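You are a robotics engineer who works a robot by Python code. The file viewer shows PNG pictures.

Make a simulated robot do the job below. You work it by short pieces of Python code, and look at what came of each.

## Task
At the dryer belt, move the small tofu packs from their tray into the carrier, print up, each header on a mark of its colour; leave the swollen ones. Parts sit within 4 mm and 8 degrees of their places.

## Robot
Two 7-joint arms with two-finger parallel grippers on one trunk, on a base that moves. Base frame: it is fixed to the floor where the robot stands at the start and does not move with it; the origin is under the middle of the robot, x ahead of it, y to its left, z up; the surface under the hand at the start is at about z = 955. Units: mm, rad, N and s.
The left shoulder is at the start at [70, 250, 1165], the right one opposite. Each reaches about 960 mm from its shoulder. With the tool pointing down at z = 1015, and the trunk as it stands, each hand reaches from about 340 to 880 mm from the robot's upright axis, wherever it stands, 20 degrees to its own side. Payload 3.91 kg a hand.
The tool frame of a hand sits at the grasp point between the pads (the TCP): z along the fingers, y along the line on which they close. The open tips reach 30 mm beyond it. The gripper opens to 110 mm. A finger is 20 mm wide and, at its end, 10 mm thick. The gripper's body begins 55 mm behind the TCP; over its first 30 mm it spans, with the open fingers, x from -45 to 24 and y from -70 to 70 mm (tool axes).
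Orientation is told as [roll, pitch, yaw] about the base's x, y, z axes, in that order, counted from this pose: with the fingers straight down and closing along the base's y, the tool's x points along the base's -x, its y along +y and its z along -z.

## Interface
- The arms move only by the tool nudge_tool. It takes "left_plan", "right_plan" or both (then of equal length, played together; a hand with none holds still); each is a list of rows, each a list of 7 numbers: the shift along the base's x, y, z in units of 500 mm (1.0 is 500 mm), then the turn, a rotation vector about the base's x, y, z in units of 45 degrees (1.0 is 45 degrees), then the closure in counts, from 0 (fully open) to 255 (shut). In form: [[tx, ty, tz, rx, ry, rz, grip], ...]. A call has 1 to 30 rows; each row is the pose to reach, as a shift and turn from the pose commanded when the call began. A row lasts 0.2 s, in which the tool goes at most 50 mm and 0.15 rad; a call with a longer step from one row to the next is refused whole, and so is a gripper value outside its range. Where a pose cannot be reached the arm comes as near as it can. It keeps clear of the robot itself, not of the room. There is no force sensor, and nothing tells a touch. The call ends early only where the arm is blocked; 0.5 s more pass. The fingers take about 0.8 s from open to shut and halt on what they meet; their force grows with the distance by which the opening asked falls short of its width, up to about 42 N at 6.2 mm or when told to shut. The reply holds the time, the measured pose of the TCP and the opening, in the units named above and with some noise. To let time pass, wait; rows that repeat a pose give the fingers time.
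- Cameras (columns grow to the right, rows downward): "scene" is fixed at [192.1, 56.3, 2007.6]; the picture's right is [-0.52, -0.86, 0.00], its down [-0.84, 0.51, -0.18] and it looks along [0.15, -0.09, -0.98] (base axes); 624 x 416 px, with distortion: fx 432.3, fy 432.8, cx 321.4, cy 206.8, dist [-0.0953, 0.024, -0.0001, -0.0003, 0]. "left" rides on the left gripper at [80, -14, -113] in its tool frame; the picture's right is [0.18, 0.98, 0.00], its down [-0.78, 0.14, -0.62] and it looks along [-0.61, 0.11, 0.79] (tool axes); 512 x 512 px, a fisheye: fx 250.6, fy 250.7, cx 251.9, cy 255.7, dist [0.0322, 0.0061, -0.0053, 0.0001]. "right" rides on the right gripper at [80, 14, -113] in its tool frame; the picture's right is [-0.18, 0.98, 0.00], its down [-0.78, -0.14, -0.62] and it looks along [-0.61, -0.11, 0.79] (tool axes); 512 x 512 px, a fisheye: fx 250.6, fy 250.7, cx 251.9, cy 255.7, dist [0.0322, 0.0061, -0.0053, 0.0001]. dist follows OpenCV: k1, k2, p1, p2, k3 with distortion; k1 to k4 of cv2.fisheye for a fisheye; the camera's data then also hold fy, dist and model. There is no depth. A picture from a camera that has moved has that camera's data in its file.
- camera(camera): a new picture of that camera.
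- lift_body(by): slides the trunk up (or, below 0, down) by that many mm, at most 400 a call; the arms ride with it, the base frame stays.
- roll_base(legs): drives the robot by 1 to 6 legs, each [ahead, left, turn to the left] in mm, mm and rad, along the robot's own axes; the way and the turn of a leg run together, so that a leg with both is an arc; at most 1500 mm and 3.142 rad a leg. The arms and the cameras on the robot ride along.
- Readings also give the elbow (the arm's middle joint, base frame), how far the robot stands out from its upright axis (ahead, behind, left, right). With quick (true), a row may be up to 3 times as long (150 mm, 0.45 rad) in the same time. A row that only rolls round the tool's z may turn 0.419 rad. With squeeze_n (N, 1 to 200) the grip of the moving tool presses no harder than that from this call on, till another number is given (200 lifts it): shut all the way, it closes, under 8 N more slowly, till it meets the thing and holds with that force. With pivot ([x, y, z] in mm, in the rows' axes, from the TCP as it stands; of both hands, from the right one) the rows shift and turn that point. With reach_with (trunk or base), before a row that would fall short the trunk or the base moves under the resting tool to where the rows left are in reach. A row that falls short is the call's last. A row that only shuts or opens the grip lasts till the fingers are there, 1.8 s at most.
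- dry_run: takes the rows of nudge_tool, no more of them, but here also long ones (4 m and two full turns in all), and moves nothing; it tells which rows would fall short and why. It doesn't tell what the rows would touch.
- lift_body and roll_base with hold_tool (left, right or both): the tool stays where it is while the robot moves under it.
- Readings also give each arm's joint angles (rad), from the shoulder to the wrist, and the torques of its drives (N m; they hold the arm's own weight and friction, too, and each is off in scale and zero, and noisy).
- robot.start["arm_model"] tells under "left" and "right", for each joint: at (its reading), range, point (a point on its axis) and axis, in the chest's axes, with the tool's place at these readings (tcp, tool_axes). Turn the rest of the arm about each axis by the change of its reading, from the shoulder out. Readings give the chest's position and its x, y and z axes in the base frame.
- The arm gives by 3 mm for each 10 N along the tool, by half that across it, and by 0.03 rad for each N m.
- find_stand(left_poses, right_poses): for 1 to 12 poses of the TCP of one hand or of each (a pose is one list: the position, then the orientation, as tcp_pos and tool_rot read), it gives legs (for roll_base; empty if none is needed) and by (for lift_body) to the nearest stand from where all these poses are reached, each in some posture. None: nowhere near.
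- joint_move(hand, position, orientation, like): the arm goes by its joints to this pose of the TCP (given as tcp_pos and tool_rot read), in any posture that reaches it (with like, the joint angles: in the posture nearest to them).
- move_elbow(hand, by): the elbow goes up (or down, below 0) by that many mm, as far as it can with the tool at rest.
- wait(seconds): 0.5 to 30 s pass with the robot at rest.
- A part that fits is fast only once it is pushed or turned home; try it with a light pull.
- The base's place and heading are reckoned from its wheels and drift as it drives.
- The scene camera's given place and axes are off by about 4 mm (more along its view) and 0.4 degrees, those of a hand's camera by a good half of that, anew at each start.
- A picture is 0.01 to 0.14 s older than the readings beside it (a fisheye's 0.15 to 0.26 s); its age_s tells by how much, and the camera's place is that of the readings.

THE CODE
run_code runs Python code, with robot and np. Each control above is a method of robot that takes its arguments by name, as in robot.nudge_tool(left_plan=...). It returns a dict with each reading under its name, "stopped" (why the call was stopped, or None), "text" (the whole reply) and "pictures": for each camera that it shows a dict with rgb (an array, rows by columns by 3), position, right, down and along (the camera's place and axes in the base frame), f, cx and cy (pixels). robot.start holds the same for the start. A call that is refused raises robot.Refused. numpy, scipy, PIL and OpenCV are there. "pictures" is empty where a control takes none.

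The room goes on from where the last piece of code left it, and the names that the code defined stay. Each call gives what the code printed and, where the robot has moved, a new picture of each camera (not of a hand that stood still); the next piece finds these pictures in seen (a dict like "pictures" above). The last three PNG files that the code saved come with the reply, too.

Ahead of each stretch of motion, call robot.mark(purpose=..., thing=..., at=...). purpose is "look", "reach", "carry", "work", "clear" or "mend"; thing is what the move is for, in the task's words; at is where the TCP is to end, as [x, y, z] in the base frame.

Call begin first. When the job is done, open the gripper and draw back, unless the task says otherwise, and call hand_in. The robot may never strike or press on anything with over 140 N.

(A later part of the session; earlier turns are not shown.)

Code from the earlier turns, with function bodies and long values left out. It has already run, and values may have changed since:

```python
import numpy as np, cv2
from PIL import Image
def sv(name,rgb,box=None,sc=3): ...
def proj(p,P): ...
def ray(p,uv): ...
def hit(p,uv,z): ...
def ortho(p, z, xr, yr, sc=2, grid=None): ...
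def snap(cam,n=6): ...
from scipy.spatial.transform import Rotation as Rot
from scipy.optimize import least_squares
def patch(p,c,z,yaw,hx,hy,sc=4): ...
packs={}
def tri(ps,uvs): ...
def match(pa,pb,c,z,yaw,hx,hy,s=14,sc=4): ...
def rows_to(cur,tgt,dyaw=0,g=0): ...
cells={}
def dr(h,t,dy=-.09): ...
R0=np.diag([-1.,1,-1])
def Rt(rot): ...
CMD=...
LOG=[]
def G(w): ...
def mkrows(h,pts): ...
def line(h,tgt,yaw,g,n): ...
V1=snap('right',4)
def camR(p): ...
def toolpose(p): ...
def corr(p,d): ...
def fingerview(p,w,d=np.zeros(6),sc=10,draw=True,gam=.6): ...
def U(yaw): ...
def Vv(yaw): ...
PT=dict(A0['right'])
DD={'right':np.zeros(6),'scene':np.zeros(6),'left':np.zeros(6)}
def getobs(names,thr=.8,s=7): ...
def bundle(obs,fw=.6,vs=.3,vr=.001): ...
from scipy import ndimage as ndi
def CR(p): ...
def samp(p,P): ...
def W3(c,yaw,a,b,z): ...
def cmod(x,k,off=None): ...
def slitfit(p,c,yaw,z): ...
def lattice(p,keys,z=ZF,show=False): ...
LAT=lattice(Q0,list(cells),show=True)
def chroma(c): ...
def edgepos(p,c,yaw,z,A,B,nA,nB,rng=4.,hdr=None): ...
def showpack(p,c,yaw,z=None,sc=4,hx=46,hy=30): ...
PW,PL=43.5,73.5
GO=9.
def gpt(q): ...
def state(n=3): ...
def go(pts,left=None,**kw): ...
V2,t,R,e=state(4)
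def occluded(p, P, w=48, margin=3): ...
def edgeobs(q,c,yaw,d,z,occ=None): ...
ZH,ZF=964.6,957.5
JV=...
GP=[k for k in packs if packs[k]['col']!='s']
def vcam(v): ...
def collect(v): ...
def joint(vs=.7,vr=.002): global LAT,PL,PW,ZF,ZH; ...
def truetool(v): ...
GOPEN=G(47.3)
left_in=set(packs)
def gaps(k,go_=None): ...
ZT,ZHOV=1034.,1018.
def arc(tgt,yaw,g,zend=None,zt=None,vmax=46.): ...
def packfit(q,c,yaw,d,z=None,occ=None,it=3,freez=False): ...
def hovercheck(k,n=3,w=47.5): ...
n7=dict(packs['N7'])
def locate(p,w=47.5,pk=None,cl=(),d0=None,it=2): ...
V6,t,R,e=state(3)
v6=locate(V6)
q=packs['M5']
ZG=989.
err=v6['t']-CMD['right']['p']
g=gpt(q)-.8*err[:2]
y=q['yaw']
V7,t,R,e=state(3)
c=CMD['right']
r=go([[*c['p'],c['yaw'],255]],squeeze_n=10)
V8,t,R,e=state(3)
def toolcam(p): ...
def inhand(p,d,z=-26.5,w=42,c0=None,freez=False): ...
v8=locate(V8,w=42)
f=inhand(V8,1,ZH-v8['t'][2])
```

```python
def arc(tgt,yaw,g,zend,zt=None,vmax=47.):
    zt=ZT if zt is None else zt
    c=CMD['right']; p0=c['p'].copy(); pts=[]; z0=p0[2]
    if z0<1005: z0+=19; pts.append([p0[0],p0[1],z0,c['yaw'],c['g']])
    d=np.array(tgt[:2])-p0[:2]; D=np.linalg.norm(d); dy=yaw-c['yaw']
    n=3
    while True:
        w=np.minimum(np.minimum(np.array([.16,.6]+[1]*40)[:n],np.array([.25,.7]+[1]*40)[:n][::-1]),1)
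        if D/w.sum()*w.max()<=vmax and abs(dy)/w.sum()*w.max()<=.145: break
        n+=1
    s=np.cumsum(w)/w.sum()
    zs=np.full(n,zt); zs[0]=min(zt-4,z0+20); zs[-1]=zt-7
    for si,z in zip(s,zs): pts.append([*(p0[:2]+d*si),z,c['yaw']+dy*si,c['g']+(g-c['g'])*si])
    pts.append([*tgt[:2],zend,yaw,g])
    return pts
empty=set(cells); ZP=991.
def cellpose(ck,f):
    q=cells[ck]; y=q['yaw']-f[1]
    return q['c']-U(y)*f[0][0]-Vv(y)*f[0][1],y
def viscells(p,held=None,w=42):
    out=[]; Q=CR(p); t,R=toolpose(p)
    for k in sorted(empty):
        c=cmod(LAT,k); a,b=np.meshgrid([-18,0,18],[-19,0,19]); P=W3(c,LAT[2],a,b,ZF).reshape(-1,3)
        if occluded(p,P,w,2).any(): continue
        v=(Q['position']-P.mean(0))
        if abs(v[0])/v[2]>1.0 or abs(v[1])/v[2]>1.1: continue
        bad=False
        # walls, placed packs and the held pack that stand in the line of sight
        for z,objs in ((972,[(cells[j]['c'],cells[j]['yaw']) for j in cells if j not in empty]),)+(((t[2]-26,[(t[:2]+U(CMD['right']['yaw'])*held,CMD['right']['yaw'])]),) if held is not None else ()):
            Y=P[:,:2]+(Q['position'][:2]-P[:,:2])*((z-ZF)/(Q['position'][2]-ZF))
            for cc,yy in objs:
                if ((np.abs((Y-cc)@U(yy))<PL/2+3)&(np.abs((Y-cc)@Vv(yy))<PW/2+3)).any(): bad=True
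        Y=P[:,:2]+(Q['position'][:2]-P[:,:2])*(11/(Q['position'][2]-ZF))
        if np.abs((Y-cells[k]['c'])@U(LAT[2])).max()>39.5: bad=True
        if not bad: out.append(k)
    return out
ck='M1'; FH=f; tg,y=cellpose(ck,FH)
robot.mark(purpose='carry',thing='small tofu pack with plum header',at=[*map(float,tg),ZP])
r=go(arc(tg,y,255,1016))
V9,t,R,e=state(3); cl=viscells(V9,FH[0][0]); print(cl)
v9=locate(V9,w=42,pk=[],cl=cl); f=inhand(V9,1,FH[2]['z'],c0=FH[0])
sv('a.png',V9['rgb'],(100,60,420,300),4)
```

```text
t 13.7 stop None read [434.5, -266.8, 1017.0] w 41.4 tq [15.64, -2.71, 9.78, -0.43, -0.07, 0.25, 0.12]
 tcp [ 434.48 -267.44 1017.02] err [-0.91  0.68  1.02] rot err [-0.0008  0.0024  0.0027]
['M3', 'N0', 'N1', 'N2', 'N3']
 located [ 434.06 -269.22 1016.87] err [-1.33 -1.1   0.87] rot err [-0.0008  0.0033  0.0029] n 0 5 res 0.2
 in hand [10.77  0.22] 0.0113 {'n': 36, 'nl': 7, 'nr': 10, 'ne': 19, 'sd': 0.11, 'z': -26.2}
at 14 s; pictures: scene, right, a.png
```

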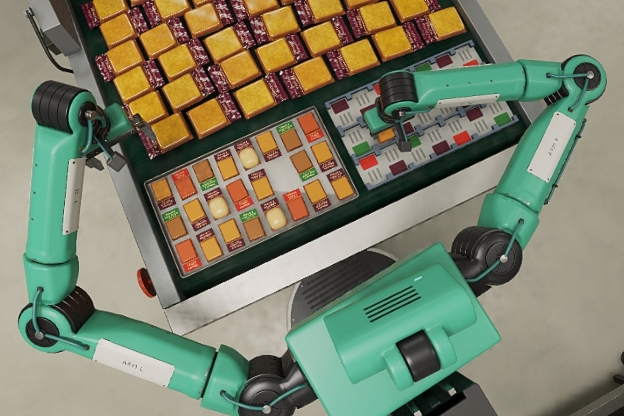

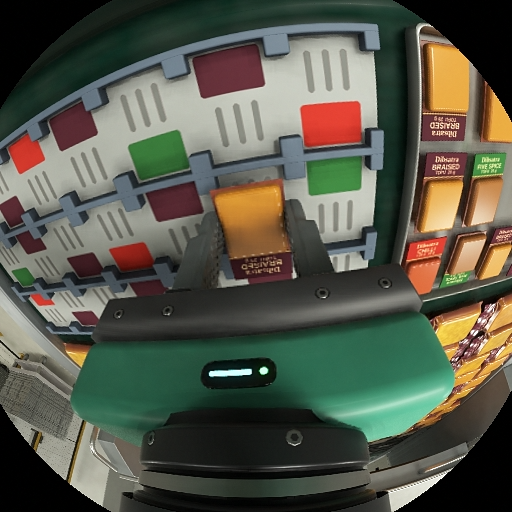

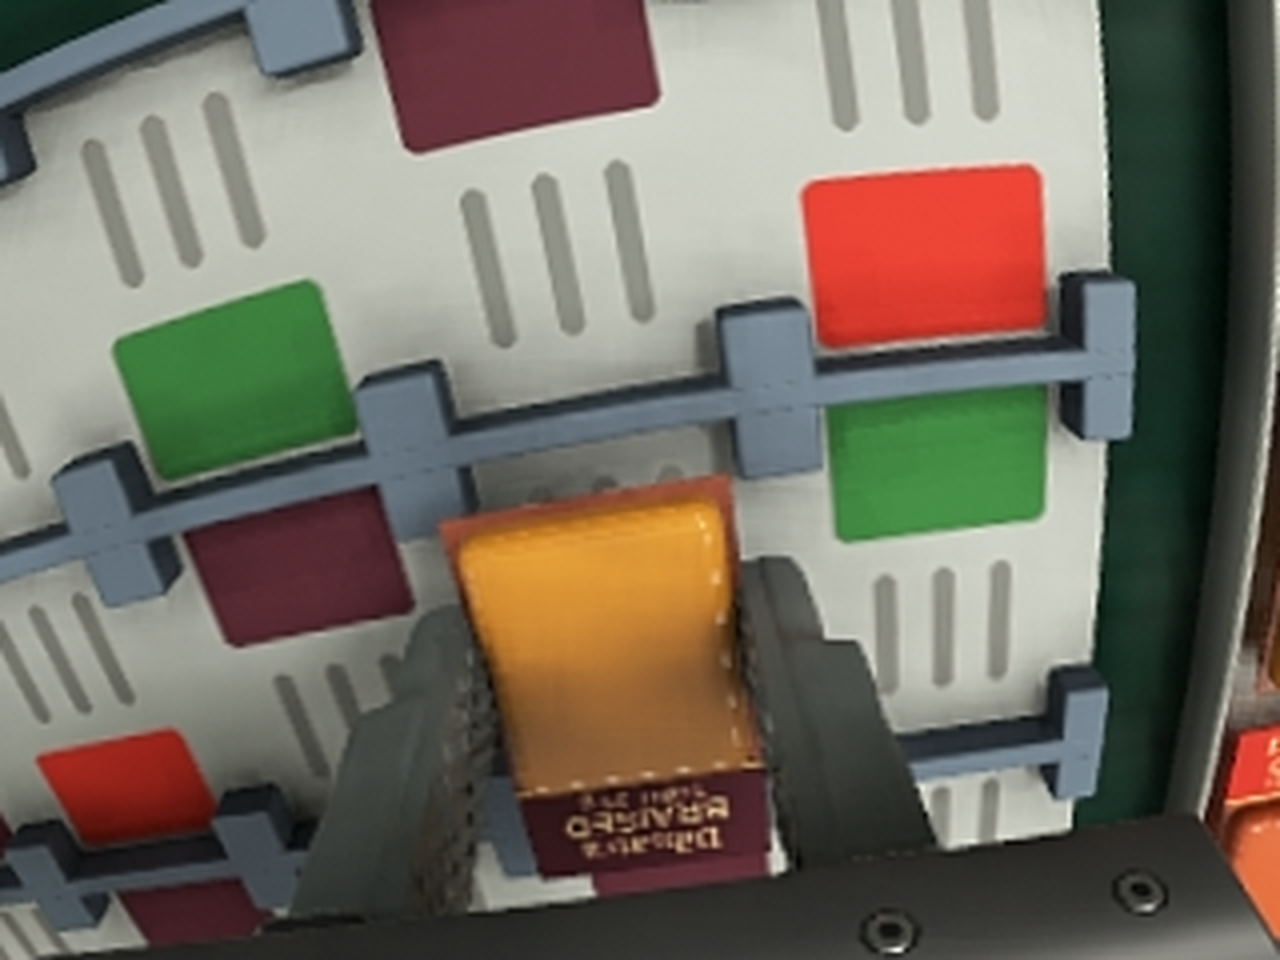

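```python
ZW=966.; HW=2.75; PA=14.5; PB=7.7   # wall top, half wall, half length and half width of a post
def postsamples():
    S_=[]  # row line i (0..3), column line j (0..7), offsets, kind, sign
    for i in range(4):
        for j in range(8):
            for sa in(1,-1):
                if (i==0 and sa==1) or (i==3 and sa==-1): continue
                for sb in(1,-1):
                    if (j==0 and sb==1) or (j==7 and sb==-1): continue
                    for a in(6,8.5,11): S_.append((i,j,sa*a,0,1,sb,2))
                    for b in(1.5,4.5): S_.append((i,j,0,sb*b,0,sa,1))
                if j<7:
                    for b in(16,23,31,39,46): S_.append((i,j,0,-b,0,sa,0))
    return np.array(S_)
PS=postsamples()
def postpts(ps,lat,dims):
    half=np.array(dims)[ps[:,6].astype(int)]
    a=-(ps[:,0]-1.5)*lat[3]+ps[:,2]+np.where(ps[:,4]==0,ps[:,5]*half,0)
    b=-(ps[:,1]-3.5)*lat[4]+ps[:,3]+np.where(ps[:,4]==1,ps[:,5]*half,0)
    return a,b
def postobs(q,p,w,rng=2.6):
    a,b=postpts(PS,LAT,(HW,PA,PB)); P=W3(LAT[:2],LAT[2],a,b,ZW)
    v=q['position']-P; ok=(np.linalg.norm(v[:,:2],axis=1)/v[:,2]<1.15)
    if p is not None: ok&=~occluded(p,P,w,2)
    ps=PS[ok];a=a[ok];b=b[ok]; t=np.arange(-rng,rng+.01,.2)
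    na=np.where(ps[:,4]==0,ps[:,5],0); nb=np.where(ps[:,4]==1,ps[:,5],0)
    col=samp(q,W3(LAT[:2],LAT[2],a[:,None]+na[:,None]*t,b[:,None]+nb[:,None]*t,ZW))
    keep=[];uv=[]
    for n,c in enumerate(col):
        i0=c[:3].mean(0)
        if not(i0[2]-i0[0]>15 and i0[2]>i0[1] and 70<i0[1]<175): continue
        g=np.linalg.norm(np.gradient(ndi.gaussian_filter1d(c,1.5,axis=0,mode='nearest'),axis=0),axis=1)
        pk=[i for i in range(2,len(t)-2) if g[i]>=g[i-1] and g[i]>g[i+1] and g[i]>.35*g.max() and g[i]>4]
        if not pk: continue
        i=pk[0]; e=t[i]+.2*.5*(g[i-1]-g[i+1])/(g[i-1]-2*g[i]+g[i+1])
        keep.append(n); uv.append(proj(q,W3(LAT[:2],LAT[2],a[n]+na[n]*e,b[n]+nb[n]*e,ZW)))
    I=dict(q); I['right'],I['down'],I['along']=np.eye(3)
    return ps[keep],(ray(I,np.array(uv)) if uv else np.zeros((0,3)))
def postres(q,ps,rays,zw,dims,lat=None):
    lat=LAT if lat is None else lat
    d=rays@np.array([q['right'],q['down'],q['along']]); tt=(zw-q['position'][2])/d[:,2]; D=q['position'][:2]+d[:,:2]*tt[:,None]-lat[:2]
    a,b=postpts(ps,lat,dims)
    return np.where(ps[:,4]==0,D@U(lat[2])-a,D@Vv(lat[2])-b)*ps[:,5]/(tt/q['f'])
Q9=vcam(v9); vs_=[(Q9,V9,42),(vcam(JV['v1']),V1,50),(vcam(JV['v2']),V2,48),(vcam(JV['v5']),V6,48)]
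for it in range(3):
    ob=[(q,*postobs(q,p,w)) for q,p,w in vs_]
    def res(x):
        lat=LAT.copy(); lat[:2]+=x[4:6]
        return np.concatenate([postres(q,ps,rs,x[0],x[1:4],lat) for q,ps,rs in ob if len(ps)])
    s=least_squares(res,[ZW,HW,PA,PB,0,0],loss='cauchy',f_scale=.5); ZW,HW,PA,PB=s.x[:4]
    print(np.round(s.x,2),[len(o[1]) for o in ob],np.median(np.abs(s.fun)))
print('cell inside',LAT[3]-2*HW,LAT[4]-2*PB)
im=patch(Q9,cells['M1']['c']-U(LAT[2])*30,ZW,LAT[2],85,105,6)[0].copy()
a,b=postpts(PS,LAT,(HW,PA,PB)); P=W3(LAT[:2],LAT[2],a,b,ZW)[:,:2]-(cells['M1']['c']-U(LAT[2])*30)
for a_,b_ in zip(P@U(LAT[2]),P@Vv(LAT[2])): cv2.circle(im,(int((105-b_)*6),int((85-a_)*6)),2,(255,255,0),-1)
Image.fromarray(im).save('a.png')
```

```text
[966.76   2.73  14.5    7.16   0.32   0.24] [200, 88, 24, 0] 0.1656460722941519
[966.72   2.72  14.52   7.15   0.32   0.25] [202, 90, 24, 0] 0.1723755333734407
[966.72   2.72  14.53   7.15   0.32   0.25] [202, 90, 24, 0] 0.17513611826218656
cell inside 77.71142998469061 47.80459574597795
at 14 s; pictures: a.png
```

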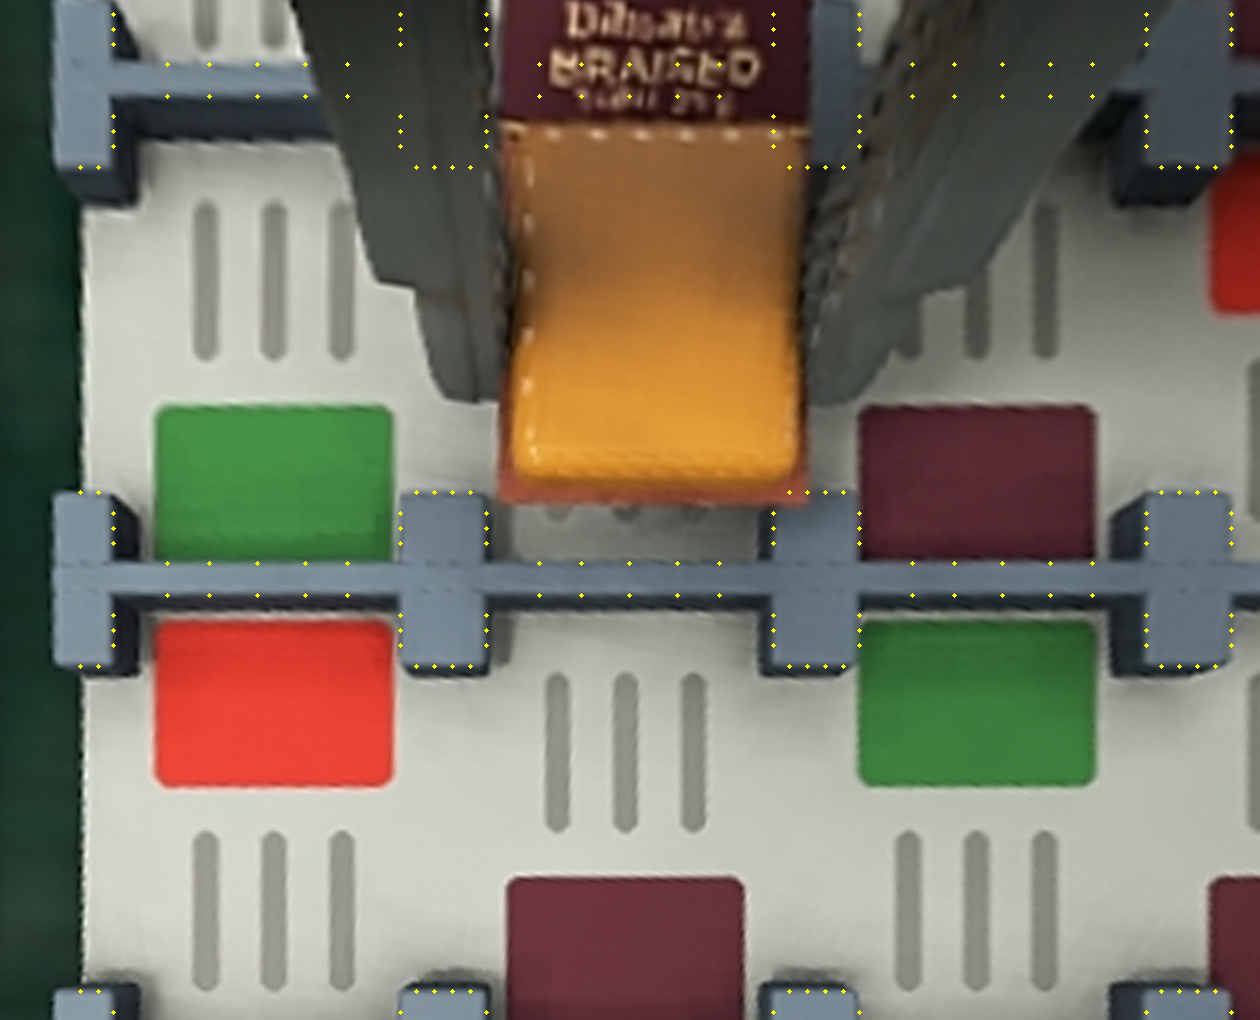

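```python
def locateC(p,w=42,d0=None):
    v=dict(cam='right',p=p,w=w,d=np.zeros(6) if d0 is None else d0); base=CR(p)
    lat=LAT.copy(); lat[:2]+=np.array([.15,.1])
    for it in range(3):
        ps,rs=postobs(vcam(v),p,w,rng=3.6 if it==0 else 2.6)
        def res(x): return np.r_[postres(corr(base,x),ps,rs,ZW,(HW,PA,PB),lat)/.4,x[:3]/2,x[3:]/.003]
        s=least_squares(res,v['d'],loss='cauchy',x_scale='jac'); v['d']=s.x
    t,e=truetool(v); v['t']=t; v['e']=e
    print(' locatedC',np.round(t,2),'err',np.round(t-CMD['right']['p'],2),'rot err',np.round(e-[0,0,CMD['right']['yaw']],4),'n',int((ps[:,4]==0).sum()),int((ps[:,4]==1).sum()),'res',round(float(np.median(np.abs(s.fun))),2))
    return v
v=locateC(V9)
FH=(f[0],.5*(f[1]+FH[1]),f[2]); tg,y=cellpose(ck,FH)
err=v['t']-CMD['right']['p']; g=tg-.6*err[:2]; y-=.5*(v['e'][2]-CMD['right']['yaw'])
r=go([[*g,1006,y,255],[*g,997,y,255],[*g,992.5,y,255],[*g,ZP,y,255]])
V10,t,R,e=state(3); v=locateC(V10); f=inhand(V10,1,FH[2]['z'],c0=FH[0],freez=True); print('want',tg)
sv('a.png',V10['rgb'],(150,110,370,300),5)
```

```text
locatedC [ 433.97 -269.43 1016.84] err [-1.42 -1.31  0.84] rot err [-0.0006  0.0043  0.0022] n 117 84 res 0.33
t 14.8 stop None read [436.6, -267.0, 991.0] w 41.4 tq [16.21, -2.28, 10.1, -1.45, -0.08, 0.25, 0.14]
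 tcp [ 435.59 -266.49  991.72] err [-0.67  1.04  0.72] rot err [-0.0001  0.0047 -0.0025]
 locatedC [ 434.71 -268.28  992.3 ] err [-1.56 -0.74  1.3 ] rot err [ 0.0004  0.0075 -0.0015] n 102 64 res 0.31
 in hand [11.81 -0.18] 0.0043 {'n': 34, 'nl': 6, 'nr': 9, 'ne': 19, 'sd': 0.09, 'z': -28.0}
want [ 435.41104748 -268.32219171]
at 15 s; pictures: scene, right, a.png
```

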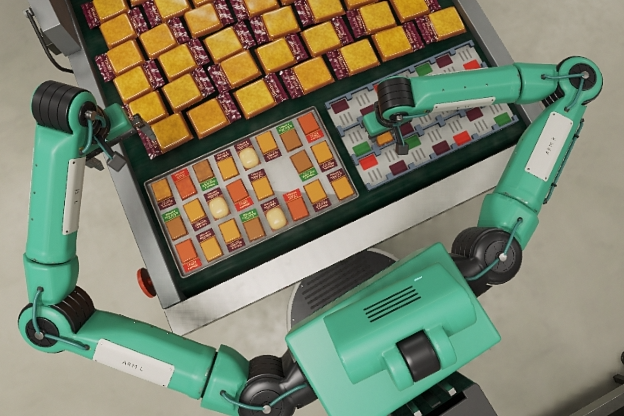

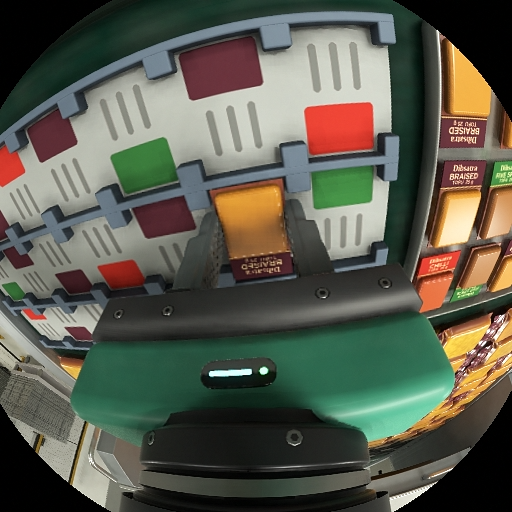

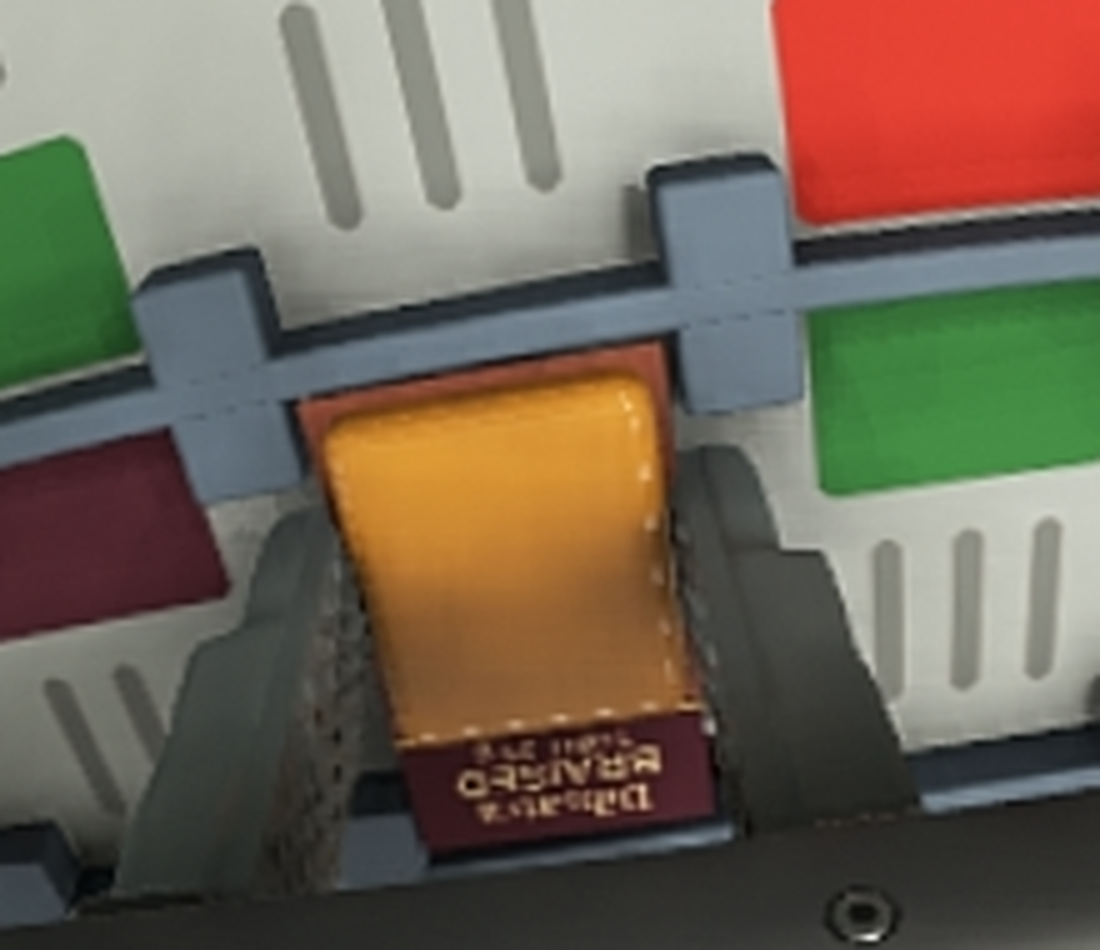

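```python
HIST=[(np.array([465,5.]),np.array([.85,-.2])),(np.array([435,-268.]),np.array([-1.5,-.9])),(np.array([368,-102.]),np.array([0,.3]))]
def ff(xy):
    w=np.array([np.exp(-np.sum((p-xy)**2)/(2*70.**2))+1e-4 for p,_ in HIST]); return (w@np.array([e for _,e in HIST]))/(w.sum()+1e-9)
PLACED={}
NAME={'p':'plum','r':'red','g':'green'}
def nm(k): return f"small tofu pack with {NAME[packs[k]['col']]} header"
def release(k,ck,gopen=None):
    gopen=GOPEN if gopen is None else gopen
    c=CMD['right']; p=c['p']; y=c['yaw']
    robot.mark(purpose='clear',thing=nm(k),at=[float(p[0]),float(p[1]),1012.])
    go([[*p,y,gopen],[p[0],p[1],999,y,gopen],[p[0],p[1],1012,y,gopen]])
    empty.discard(ck); left_in.discard(k)
    P=snap('right',3); v=locateC(P,47.5); q=cells[ck]
    f=packfit(vcam(v),q['c'],q['yaw'],q['d'],z=ZH+1.5,occ=lambda X:occluded(P,X,47.5,1)) if abs(y)<1 else None
    if f is not None: print(' placed',k,'->',ck,'off along/across',np.round([(f[0]-q['c'])@U(q['yaw']),(f[0]-q['c'])@Vv(q['yaw'])],1),'deg',round(np.degrees(f[1]-q['yaw']),1),f[2])
    PLACED[ck]=dict(k=k,P=P,v=v,f=f); return P,v
def aim(k,w=47.5):
    q=packs[k]; gp=gaps(k); inner=(w-PW)/2
    lo=max(-inner,-(gp[1]-10-inner)); hi=min(inner,gp[0]-10-inner)
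    sh=(lo+hi)/2
    return gpt(q)+Vv(q['yaw'])*sh,q['yaw'],(hi-lo)/2,gp
def swollen_near(k): return any(packs.get(k[0]+str(int(k[1])+s),{}).get('col')=='s' for s in(-1,1))
def refine(P,v,k,w=47.5):
    Q=vcam(v)
    for j in GP:
        q=packs[j]
        if j not in left_in or np.linalg.norm(q['c']-packs[k]['c'])>110 or q['c'][0]>packs[k]['c'][0]+30: continue
        f=packfit(Q,q['c'],q['yaw'],q['d'],occ=lambda X:occluded(P,X,w,1.5))
        if f[2]['n']>45 and min(f[2]['nl'],f[2]['nr'])>=6 and f[2]['sd']<.3:
            dd=f[0]-q['c']
            if j==k or np.abs(dd).max()>.8: print('  seen',j,np.round(dd,2),round(f[1]-q['yaw'],3),f[2])
            a=.7 if np.abs(dd).max()<1.5 else 1.
            q['c']=q['c']+a*dd; q['yaw']+=.6*(f[1]-q['yaw'])
        elif j==k: print('  weak fit',j,f[0]-q['c'],f[2])
def reach(k,left=None):
    tg,y,tol,gp=aim(k); zh=1020 if swollen_near(k) else 1012
    robot.mark(purpose='reach',thing=nm(k),at=[*map(float,tg),ZG])
    pts=arc(tg-ff(tg),y,GOPEN,zh,zt=1038 if swollen_near(k) else None)
    go(pts,left=None if left is None else left(len(pts)))
    P=snap('right',3); v=locate(P); refine(P,v,k)
    tg,y,tol,gp=aim(k); print(' aim',np.round(tg,1),round(y,3),'tolerance',round(tol,2),'gaps',np.round(gp,1))
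    return P,v
def grip(k,v,split=False):
    tg,y,tol,gp=aim(k); c=CMD['right']
    e=.7*(v['t']-c['p'])[:2]+.3*ff(tg); g=tg-e; y-=.5*(v['e'][2]-c['yaw'])
    zs=[1005,996,991,ZG] if c['p'][2]<1015 else [1014,1004,995,990.5,ZG]
    pts=[[*g,z,y,c['g']] for z in zs]
    if split:
        r=go(pts); assert r['right_tcp_pos'][2]<ZG+4,'blocked'
        r=go([[*g,ZG,y,255]],squeeze_n=10)
    else: r=go(pts+[[*g,ZG,y,255]],squeeze_n=10)
    left_in.discard(k)
    P=snap('right',3); v=locate(P,w=42); HIST.append((tg,(v['t']-CMD['right']['p'])[:2]))
    print(' miss',np.round(v['t'][:2]-tg,2))
    f=inhand(P,packs[k]['d'],ZH-v['t'][2])
    assert 39.5<r['right_gripper_width']<43.5 and v['t'][2]<ZG+3 and f[2]['n']>20,'check the grip'
    return P,f
def carry(k,ck,f,turn=0.):
    q=cells[ck]; assert q['col']==packs[k]['col'] and ck in empty and q['d']==packs[k]['d']*(1 if turn==0 else -1)
    tg,y=cellpose(ck,f,turn)
    robot.mark(purpose='carry',thing=nm(k),at=[*map(float,tg),ZP])
    go(arc(tg-ff(tg),y,255,1014))
    P=snap('right',3); v=locateC(P); f2=inhand(P,packs[k]['d'],f[2]['z'],c0=f[0])
    assert np.abs(f2[0]-f[0]).max()<1.2 and f2[2]['n']>20,'pack moved in hand'
    return P,v,(.5*(f[0]+f2[0]),.35*(f[1]+f2[1]),f2[2])
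def cellpose(ck,f,turn=0.):
    q=cells[ck]; y=q['yaw']+turn-np.clip(f[1],-.02,.02)
    return q['c']-U(y)*f[0][0]-Vv(y)*f[0][1],y
def lower(k,ck,v,f,turn=0.):
    tg,y=cellpose(ck,f,turn); c=CMD['right']
    e=(v['t']-c['p'])[:2]
    if turn==0: e=.75*e+.25*ff(tg)
    g=tg-e; y-=.5*((v['e'][2]-c['yaw']+np.pi)%(2*np.pi)-np.pi)
    r=go([[*g,z,y,255] for z in (1006,997,992,ZP)])
    P=snap('right',3); v=locateC(P)
    if turn==0: HIST.append((tg,(v['t']-CMD['right']['p'])[:2]))
    print(' miss',np.round(v['t'][:2]-tg,2)); f2=inhand(P,packs[k]['d'],f[2]['z'],c0=f[0])
    assert v['t'][2]<ZP+2.8 and np.abs(f2[0]-f[0]).max()<1.2,'not down'
    return P,v
ZP=990.6
P,v=release('M5','M1'); sv('a.png',P['rgb'],(150,110,370,300),4)
P,v=reach('M6'); sv('b.png',P['rgb'],(150,110,370,300),4)
```

```text
t 16.0 stop None read [434.5, -265.8, 1013.3] w 47.3 tq [15.46, -2.61, 9.65, -0.99, -0.1, 0.27, 0.01]
 locatedC [ 434.89 -267.67 1007.65] err [-1.38 -0.13 -4.35] rot err [-0.0041 -0.0021 -0.0013] n 125 88 res 0.34
 placed M5 -> M1 off along/across [-0.  0.] deg -0.7 {'n': 87, 'nl': 29, 'nr': 26, 'ne': 32, 'sd': 0.49, 'z': 964.4}
t 18.6 stop None read [477.2, -54.4, 1011.9] w 47.3 tq [22.02, 0.46, 11.19, -1.04, -0.16, 0.18, 0.13]
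 located [ 476.83  -53.43 1013.73] err [-0.02  2.12  1.73] rot err [-0.004  -0.0071  0.002 ] n 619 0 res 0.57
  seen M6 [-0.09  0.12] -0.002 {'n': 83, 'nl': 32, 'nr': 32, 'ne': 19, 'sd': 0.18, 'z': 962.9}
 aim [477.4 -55.6] -0.052 tolerance 1.51 gaps [50. 13.]
at 19 s; pictures: scene, right, a.png, b.png
```

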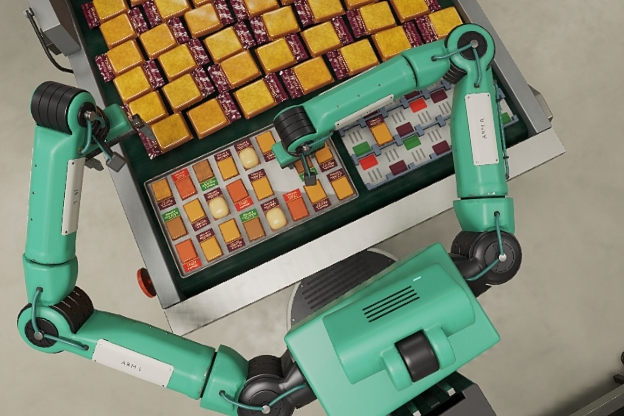

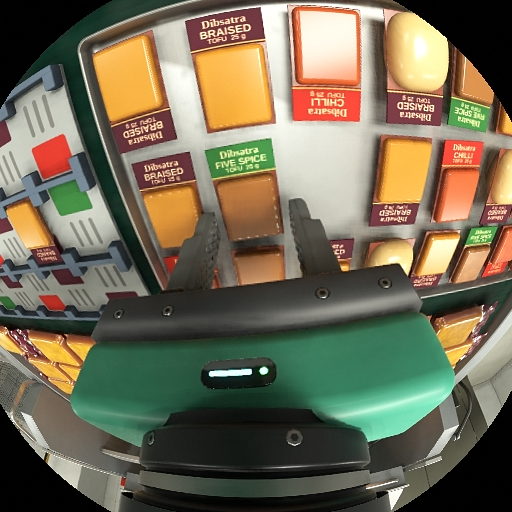

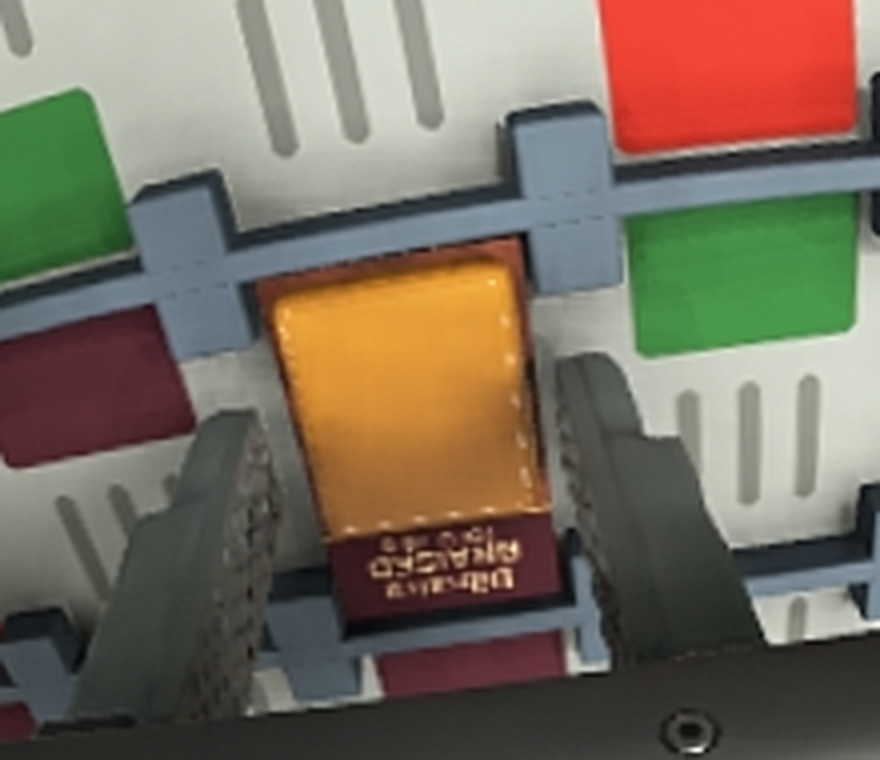

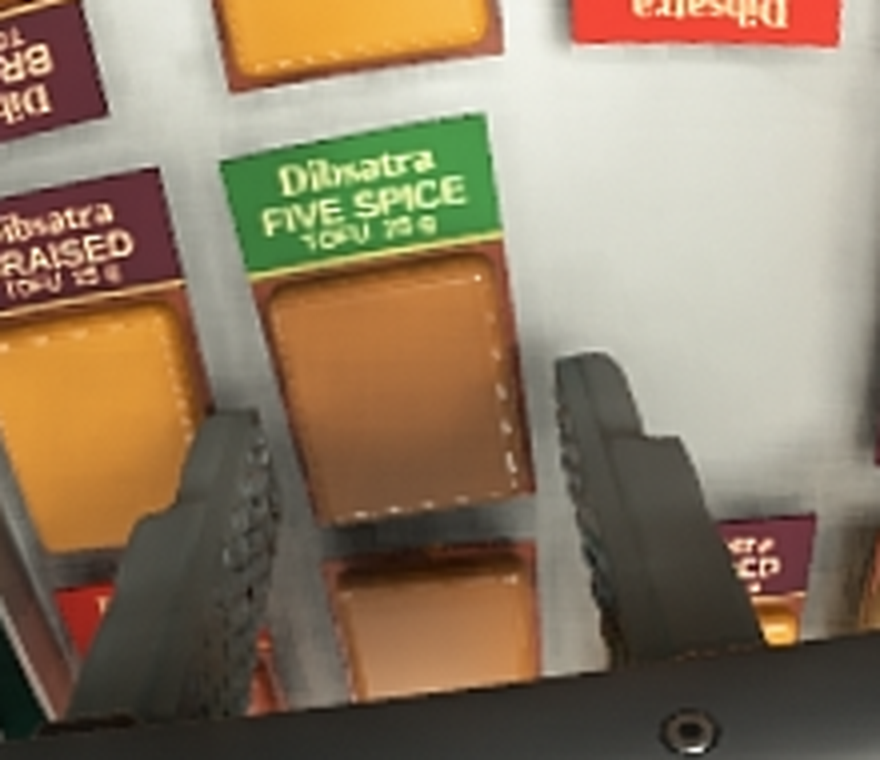

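```python
t,R=toolpose(P); print('camera-derived err',t-CMD['right']['p'],Rot.from_matrix(R@R0.T).as_euler('xyz'))
vv=dict(v); vv['t']=v['t'].copy()
ec=(t-CMD['right']['p'])[:2]+np.array([0,-.6]); ep=(v['t']-CMD['right']['p'])[:2]
vv['t'][:2]=CMD['right']['p'][:2]+.5*(ec+ep); print(ec,ep)
def arc(tgt,yaw,g,zend,zt=None,vmax=47.):
    zt=ZT if zt is None else zt
    c=CMD['right']; p0=c['p'].copy(); pts=[]; z0=p0[2]
    if z0<1005: z0+=19; pts.append([p0[0],p0[1],z0,c['yaw'],c['g']])
    d=np.array(tgt[:2])-p0[:2]; D=np.linalg.norm(d); dy=yaw-c['yaw']
    n=3
    while True:
        w=np.minimum(np.minimum(np.array([.16,.6]+[1]*40)[:n],np.array([.22,.65]+[1]*40)[:n][::-1]),1)
        if D/w.sum()*w.max()<=vmax and abs(dy)/w.sum()*w.max()<=.145: break
        n+=1
    s=np.cumsum(w)/w.sum()
    zs=np.full(n,zt); zs[0]=min(zt-4,z0+20); zs[-1]=zt-7
    for si,z in zip(s,zs): pts.append([*(p0[:2]+d*si),z,c['yaw']+dy*si,c['g']+(g-c['g'])*si])
    pts.append([*tgt[:2],zend+3,yaw,g]); pts.append([*tgt[:2],zend,yaw,g])
    return pts
P,f=grip('M6',vv,split=True); sv('a.png',P['rgb'],(150,110,370,300),4)
```

```text
camera-derived err [0.24986399 2.37167392 1.13201363] [ 0.00002644 -0.001653   -0.04860323]
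[0.24986399 1.77167392] [-0.01661842  2.1176544 ]
t 19.7 stop None read [478.4, -55.2, 990.4] w 47.3 tq [21.63, -0.35, 10.71, -0.6, -0.15, 0.14, 0.17]
t 20.5 stop None read [477.8, -53.9, 989.4] w 41.2 tq [22.33, -0.22, 10.84, -1.11, -0.05, 0.32, 0.05]
 located [477.53 -56.22 989.86] err [0.4  0.7  0.86] rot err [-0.0046 -0.0029  0.0047] n 392 0 res 0.55
 miss [ 0.14 -0.63]
 in hand [-9.69 -0.29] -0.0034 {'n': 50, 'nl': 14, 'nr': 17, 'ne': 19, 'sd': 0.17, 'z': -27.0}
at 21 s; pictures: scene, right, a.png
```

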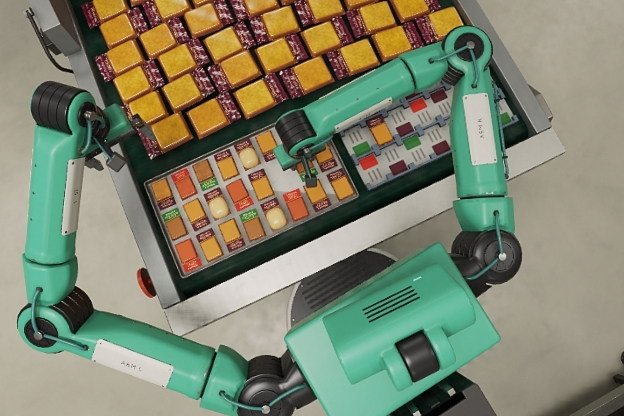

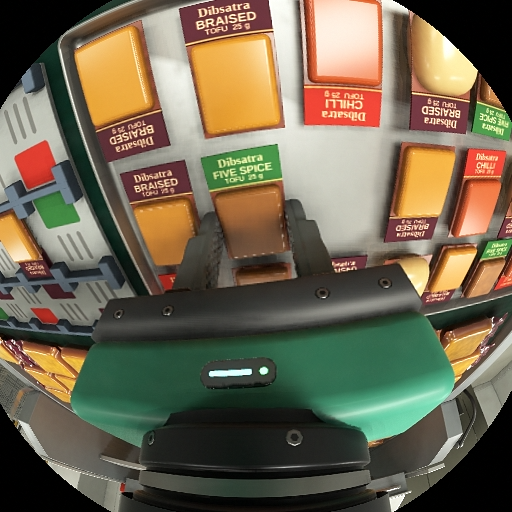

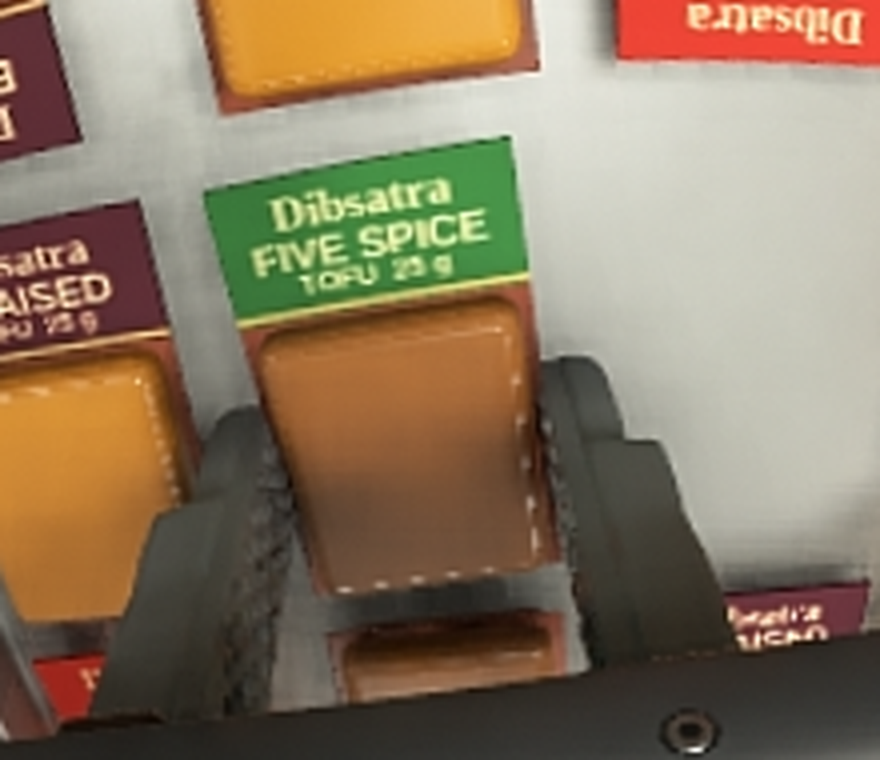

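```python
P,v,f=carry('M6','N6',f); sv('a.png',P['rgb'],(100,60,420,300),3)
t,R=toolpose(P); print('camera-derived err',t-CMD['right']['p'])
if np.abs((v['t']-CMD['right']['p'])[:2]).max()<3:
    P,v=lower('M6','N6',v,f); sv('b.png',P['rgb'],(150,110,370,300),4)
```

```text
t 25.0 stop None read [340.2, -568.9, 1014.0] w 41.2 tq [3.66, -5.94, 10.83, -0.05, -0.07, 0.34, 0.15]
 locatedC [ 339.09 -571.89 1013.73] err [-2.18 -1.74 -0.27] rot err [-0.0005  0.0021  0.0053] n 58 39 res 0.44
 in hand [-10.26  -0.13] 0.0085 {'n': 50, 'nl': 14, 'nr': 17, 'ne': 19, 'sd': 0.25, 'z': -27.0}
camera-derived err [-1.15965616  1.09111984  1.33846078]
t 26.2 stop None read [343.6, -568.9, 990.3] w 41.2 tq [2.95, -4.89, 10.47, 0.0, -0.08, 0.28, 0.16]
 locatedC [ 340.69 -570.09  990.98] err [-2.34 -1.02  0.38] rot err [-0.0016  0.0055  0.0026] n 49 35 res 0.55
 miss [-0.66  0.31]
 in hand [-9.36 -0.12] 0.0046 {'n': 51, 'nl': 14, 'nr': 18, 'ne': 19, 'sd': 0.12, 'z': -27.0}
at 26 s; pictures: scene, right, a.png, b.png
```

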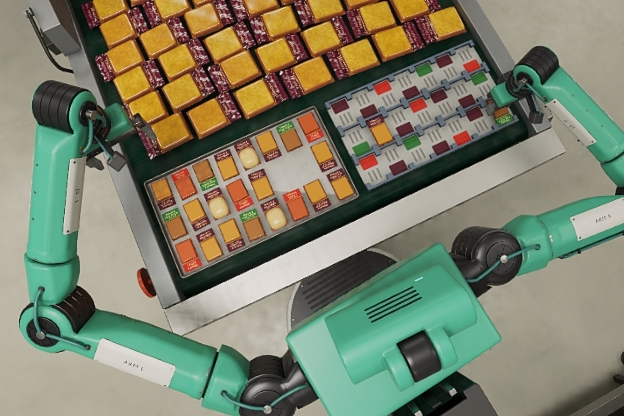

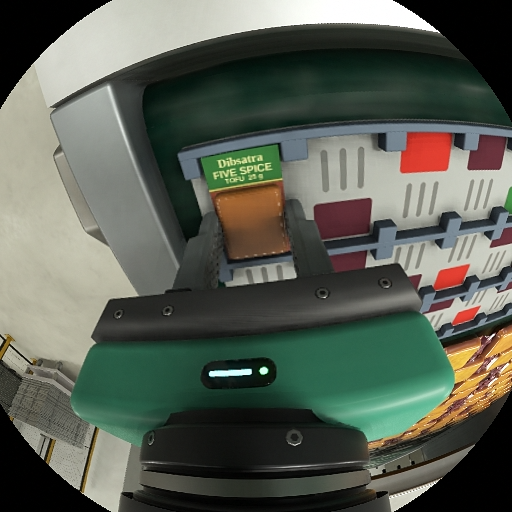

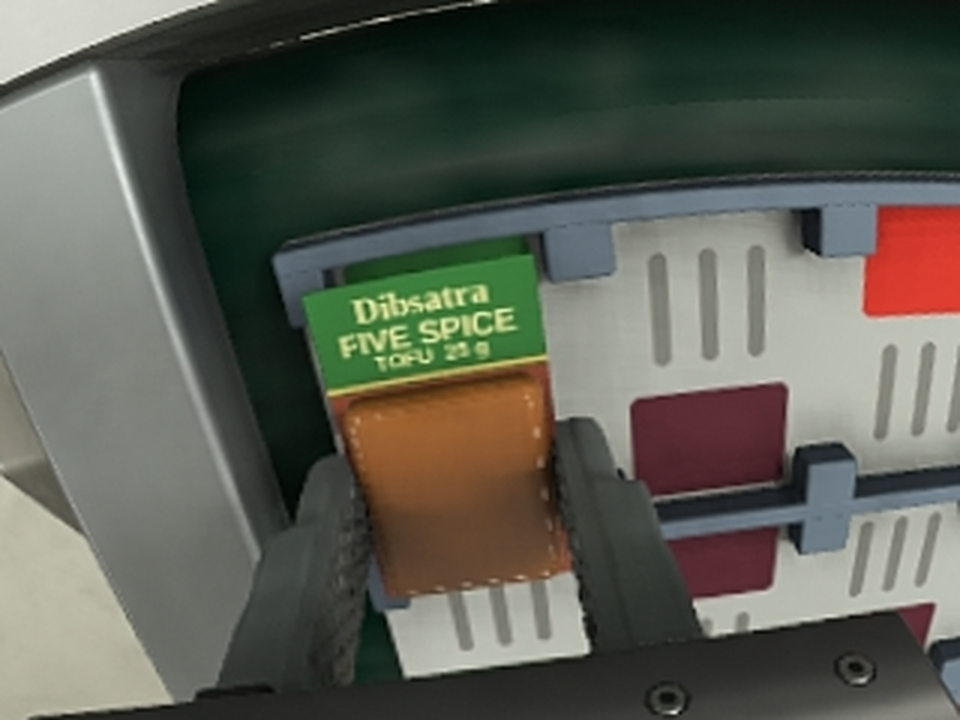

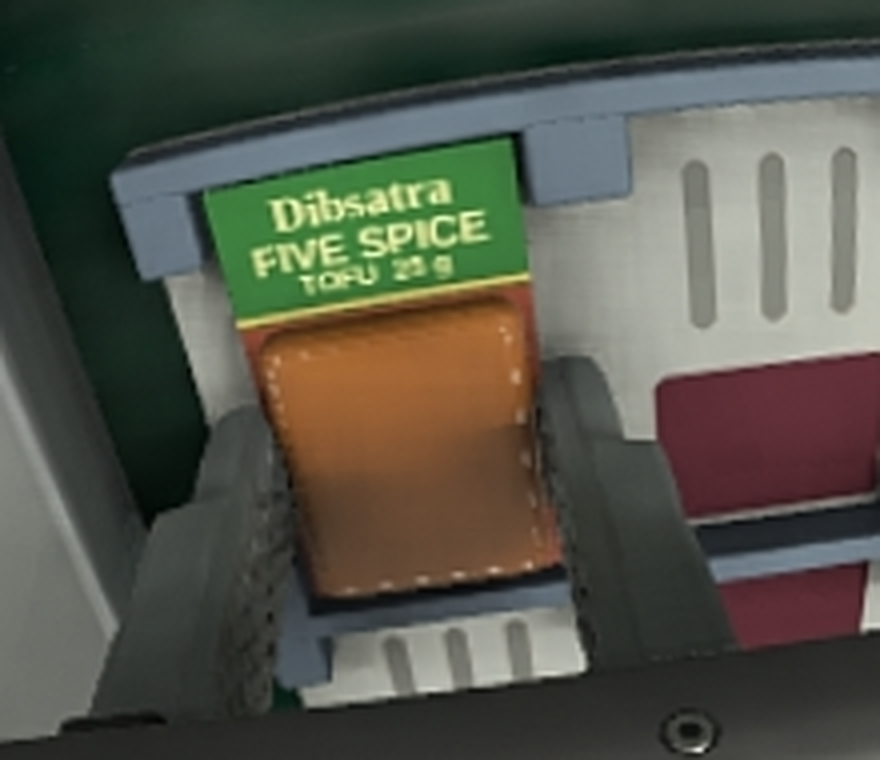

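```python
def carry(k,ck,f,turn=0.):
    q=cells[ck]; assert q['col']==packs[k]['col'] and ck in empty and q['d']==packs[k]['d']*(1 if turn==0 else -1)
    tg,y=cellpose(ck,f,turn)
    robot.mark(purpose='carry',thing=nm(k),at=[*map(float,tg),ZP])
    go(arc(tg-ff(tg),y,255,1012))
    P=snap('right',3); v=locateC(P); f2=inhand(P,packs[k]['d'],f[2]['z'],c0=f[0])
    assert np.abs(f2[0]-f[0]).max()<1.3 and f2[2]['n']>12,'pack moved in hand'
    return P,v,(f[0],.5*f[1],f[2])
def crop(P,sc=3,box=(140,110,380,300)): return np.array(Image.fromarray(P['rgb']).crop(box).resize(((box[2]-box[0])*sc,(box[3]-box[1])*sc),Image.LANCZOS))
def sheet(Ps,name='a.png',sc=3):
    ims=[crop(P,sc) for P in Ps]
    if len(ims)%2: ims.append(np.zeros_like(ims[0]))
    Image.fromarray(np.vstack([np.hstack(ims[i:i+2]) for i in range(0,len(ims),2)])).save(name)
P0_,v=release('M6','N6')
P1,v=reach('F6'); P2,f=grip('F6',v)
sheet([P0_,P1,P2])
```

```text
t 27.5 stop None read [342.3, -568.8, 1013.4] w 47.1 tq [3.16, -5.19, 9.96, -0.2, -0.08, 0.26, 0.07]
 locatedC [ 339.86 -569.95 1010.87] err [-3.18 -0.88 -1.13] rot err [0.0003 0.0067 0.0044] n 72 48 res 0.64
 placed M6 -> N6 off along/across [-0.2  0.3] deg 0.5 {'n': 83, 'nl': 32, 'nr': 32, 'ne': 19, 'sd': 0.3, 'z': 964.4}
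t 31.9 stop None read [542.8, -62.5, 1013.6] w 47.1 tq [24.78, 0.29, 10.99, -0.36, -0.02, 0.31, 0.09]
 located [ 543.    -63.48 1012.49] err [ 0.27 -0.53  0.49] rot err [-0.0013  0.0082  0.0036] n 554 0 res 0.61
  seen F6 [-0.21  0.11] -0.001 {'n': 102, 'nl': 32, 'nr': 32, 'ne': 38, 'sd': 0.2, 'z': 962.9}
 aim [543.1 -62.5] -0.108 tolerance 2.01 gaps [15.5 15.4]
t 33.6 stop None read [543.1, -61.3, 990.4] w 41.6 tq [24.25, -0.13, 11.41, -0.53, -0.1, 0.31, 0.03]
 located [542.12 -61.98 989.75] err [-0.64  0.25  0.75] rot err [-0.0027  0.0028 -0.0016] n 308 0 res 0.5
 miss [-0.99  0.51]
 in hand [ 9.82 -0.43] -0.0043 {'n': 45, 'nl': 9, 'nr': 17, 'ne': 19, 'sd': 0.09, 'z': -26.8}
at 34 s; pictures: scene, right, a.png
```

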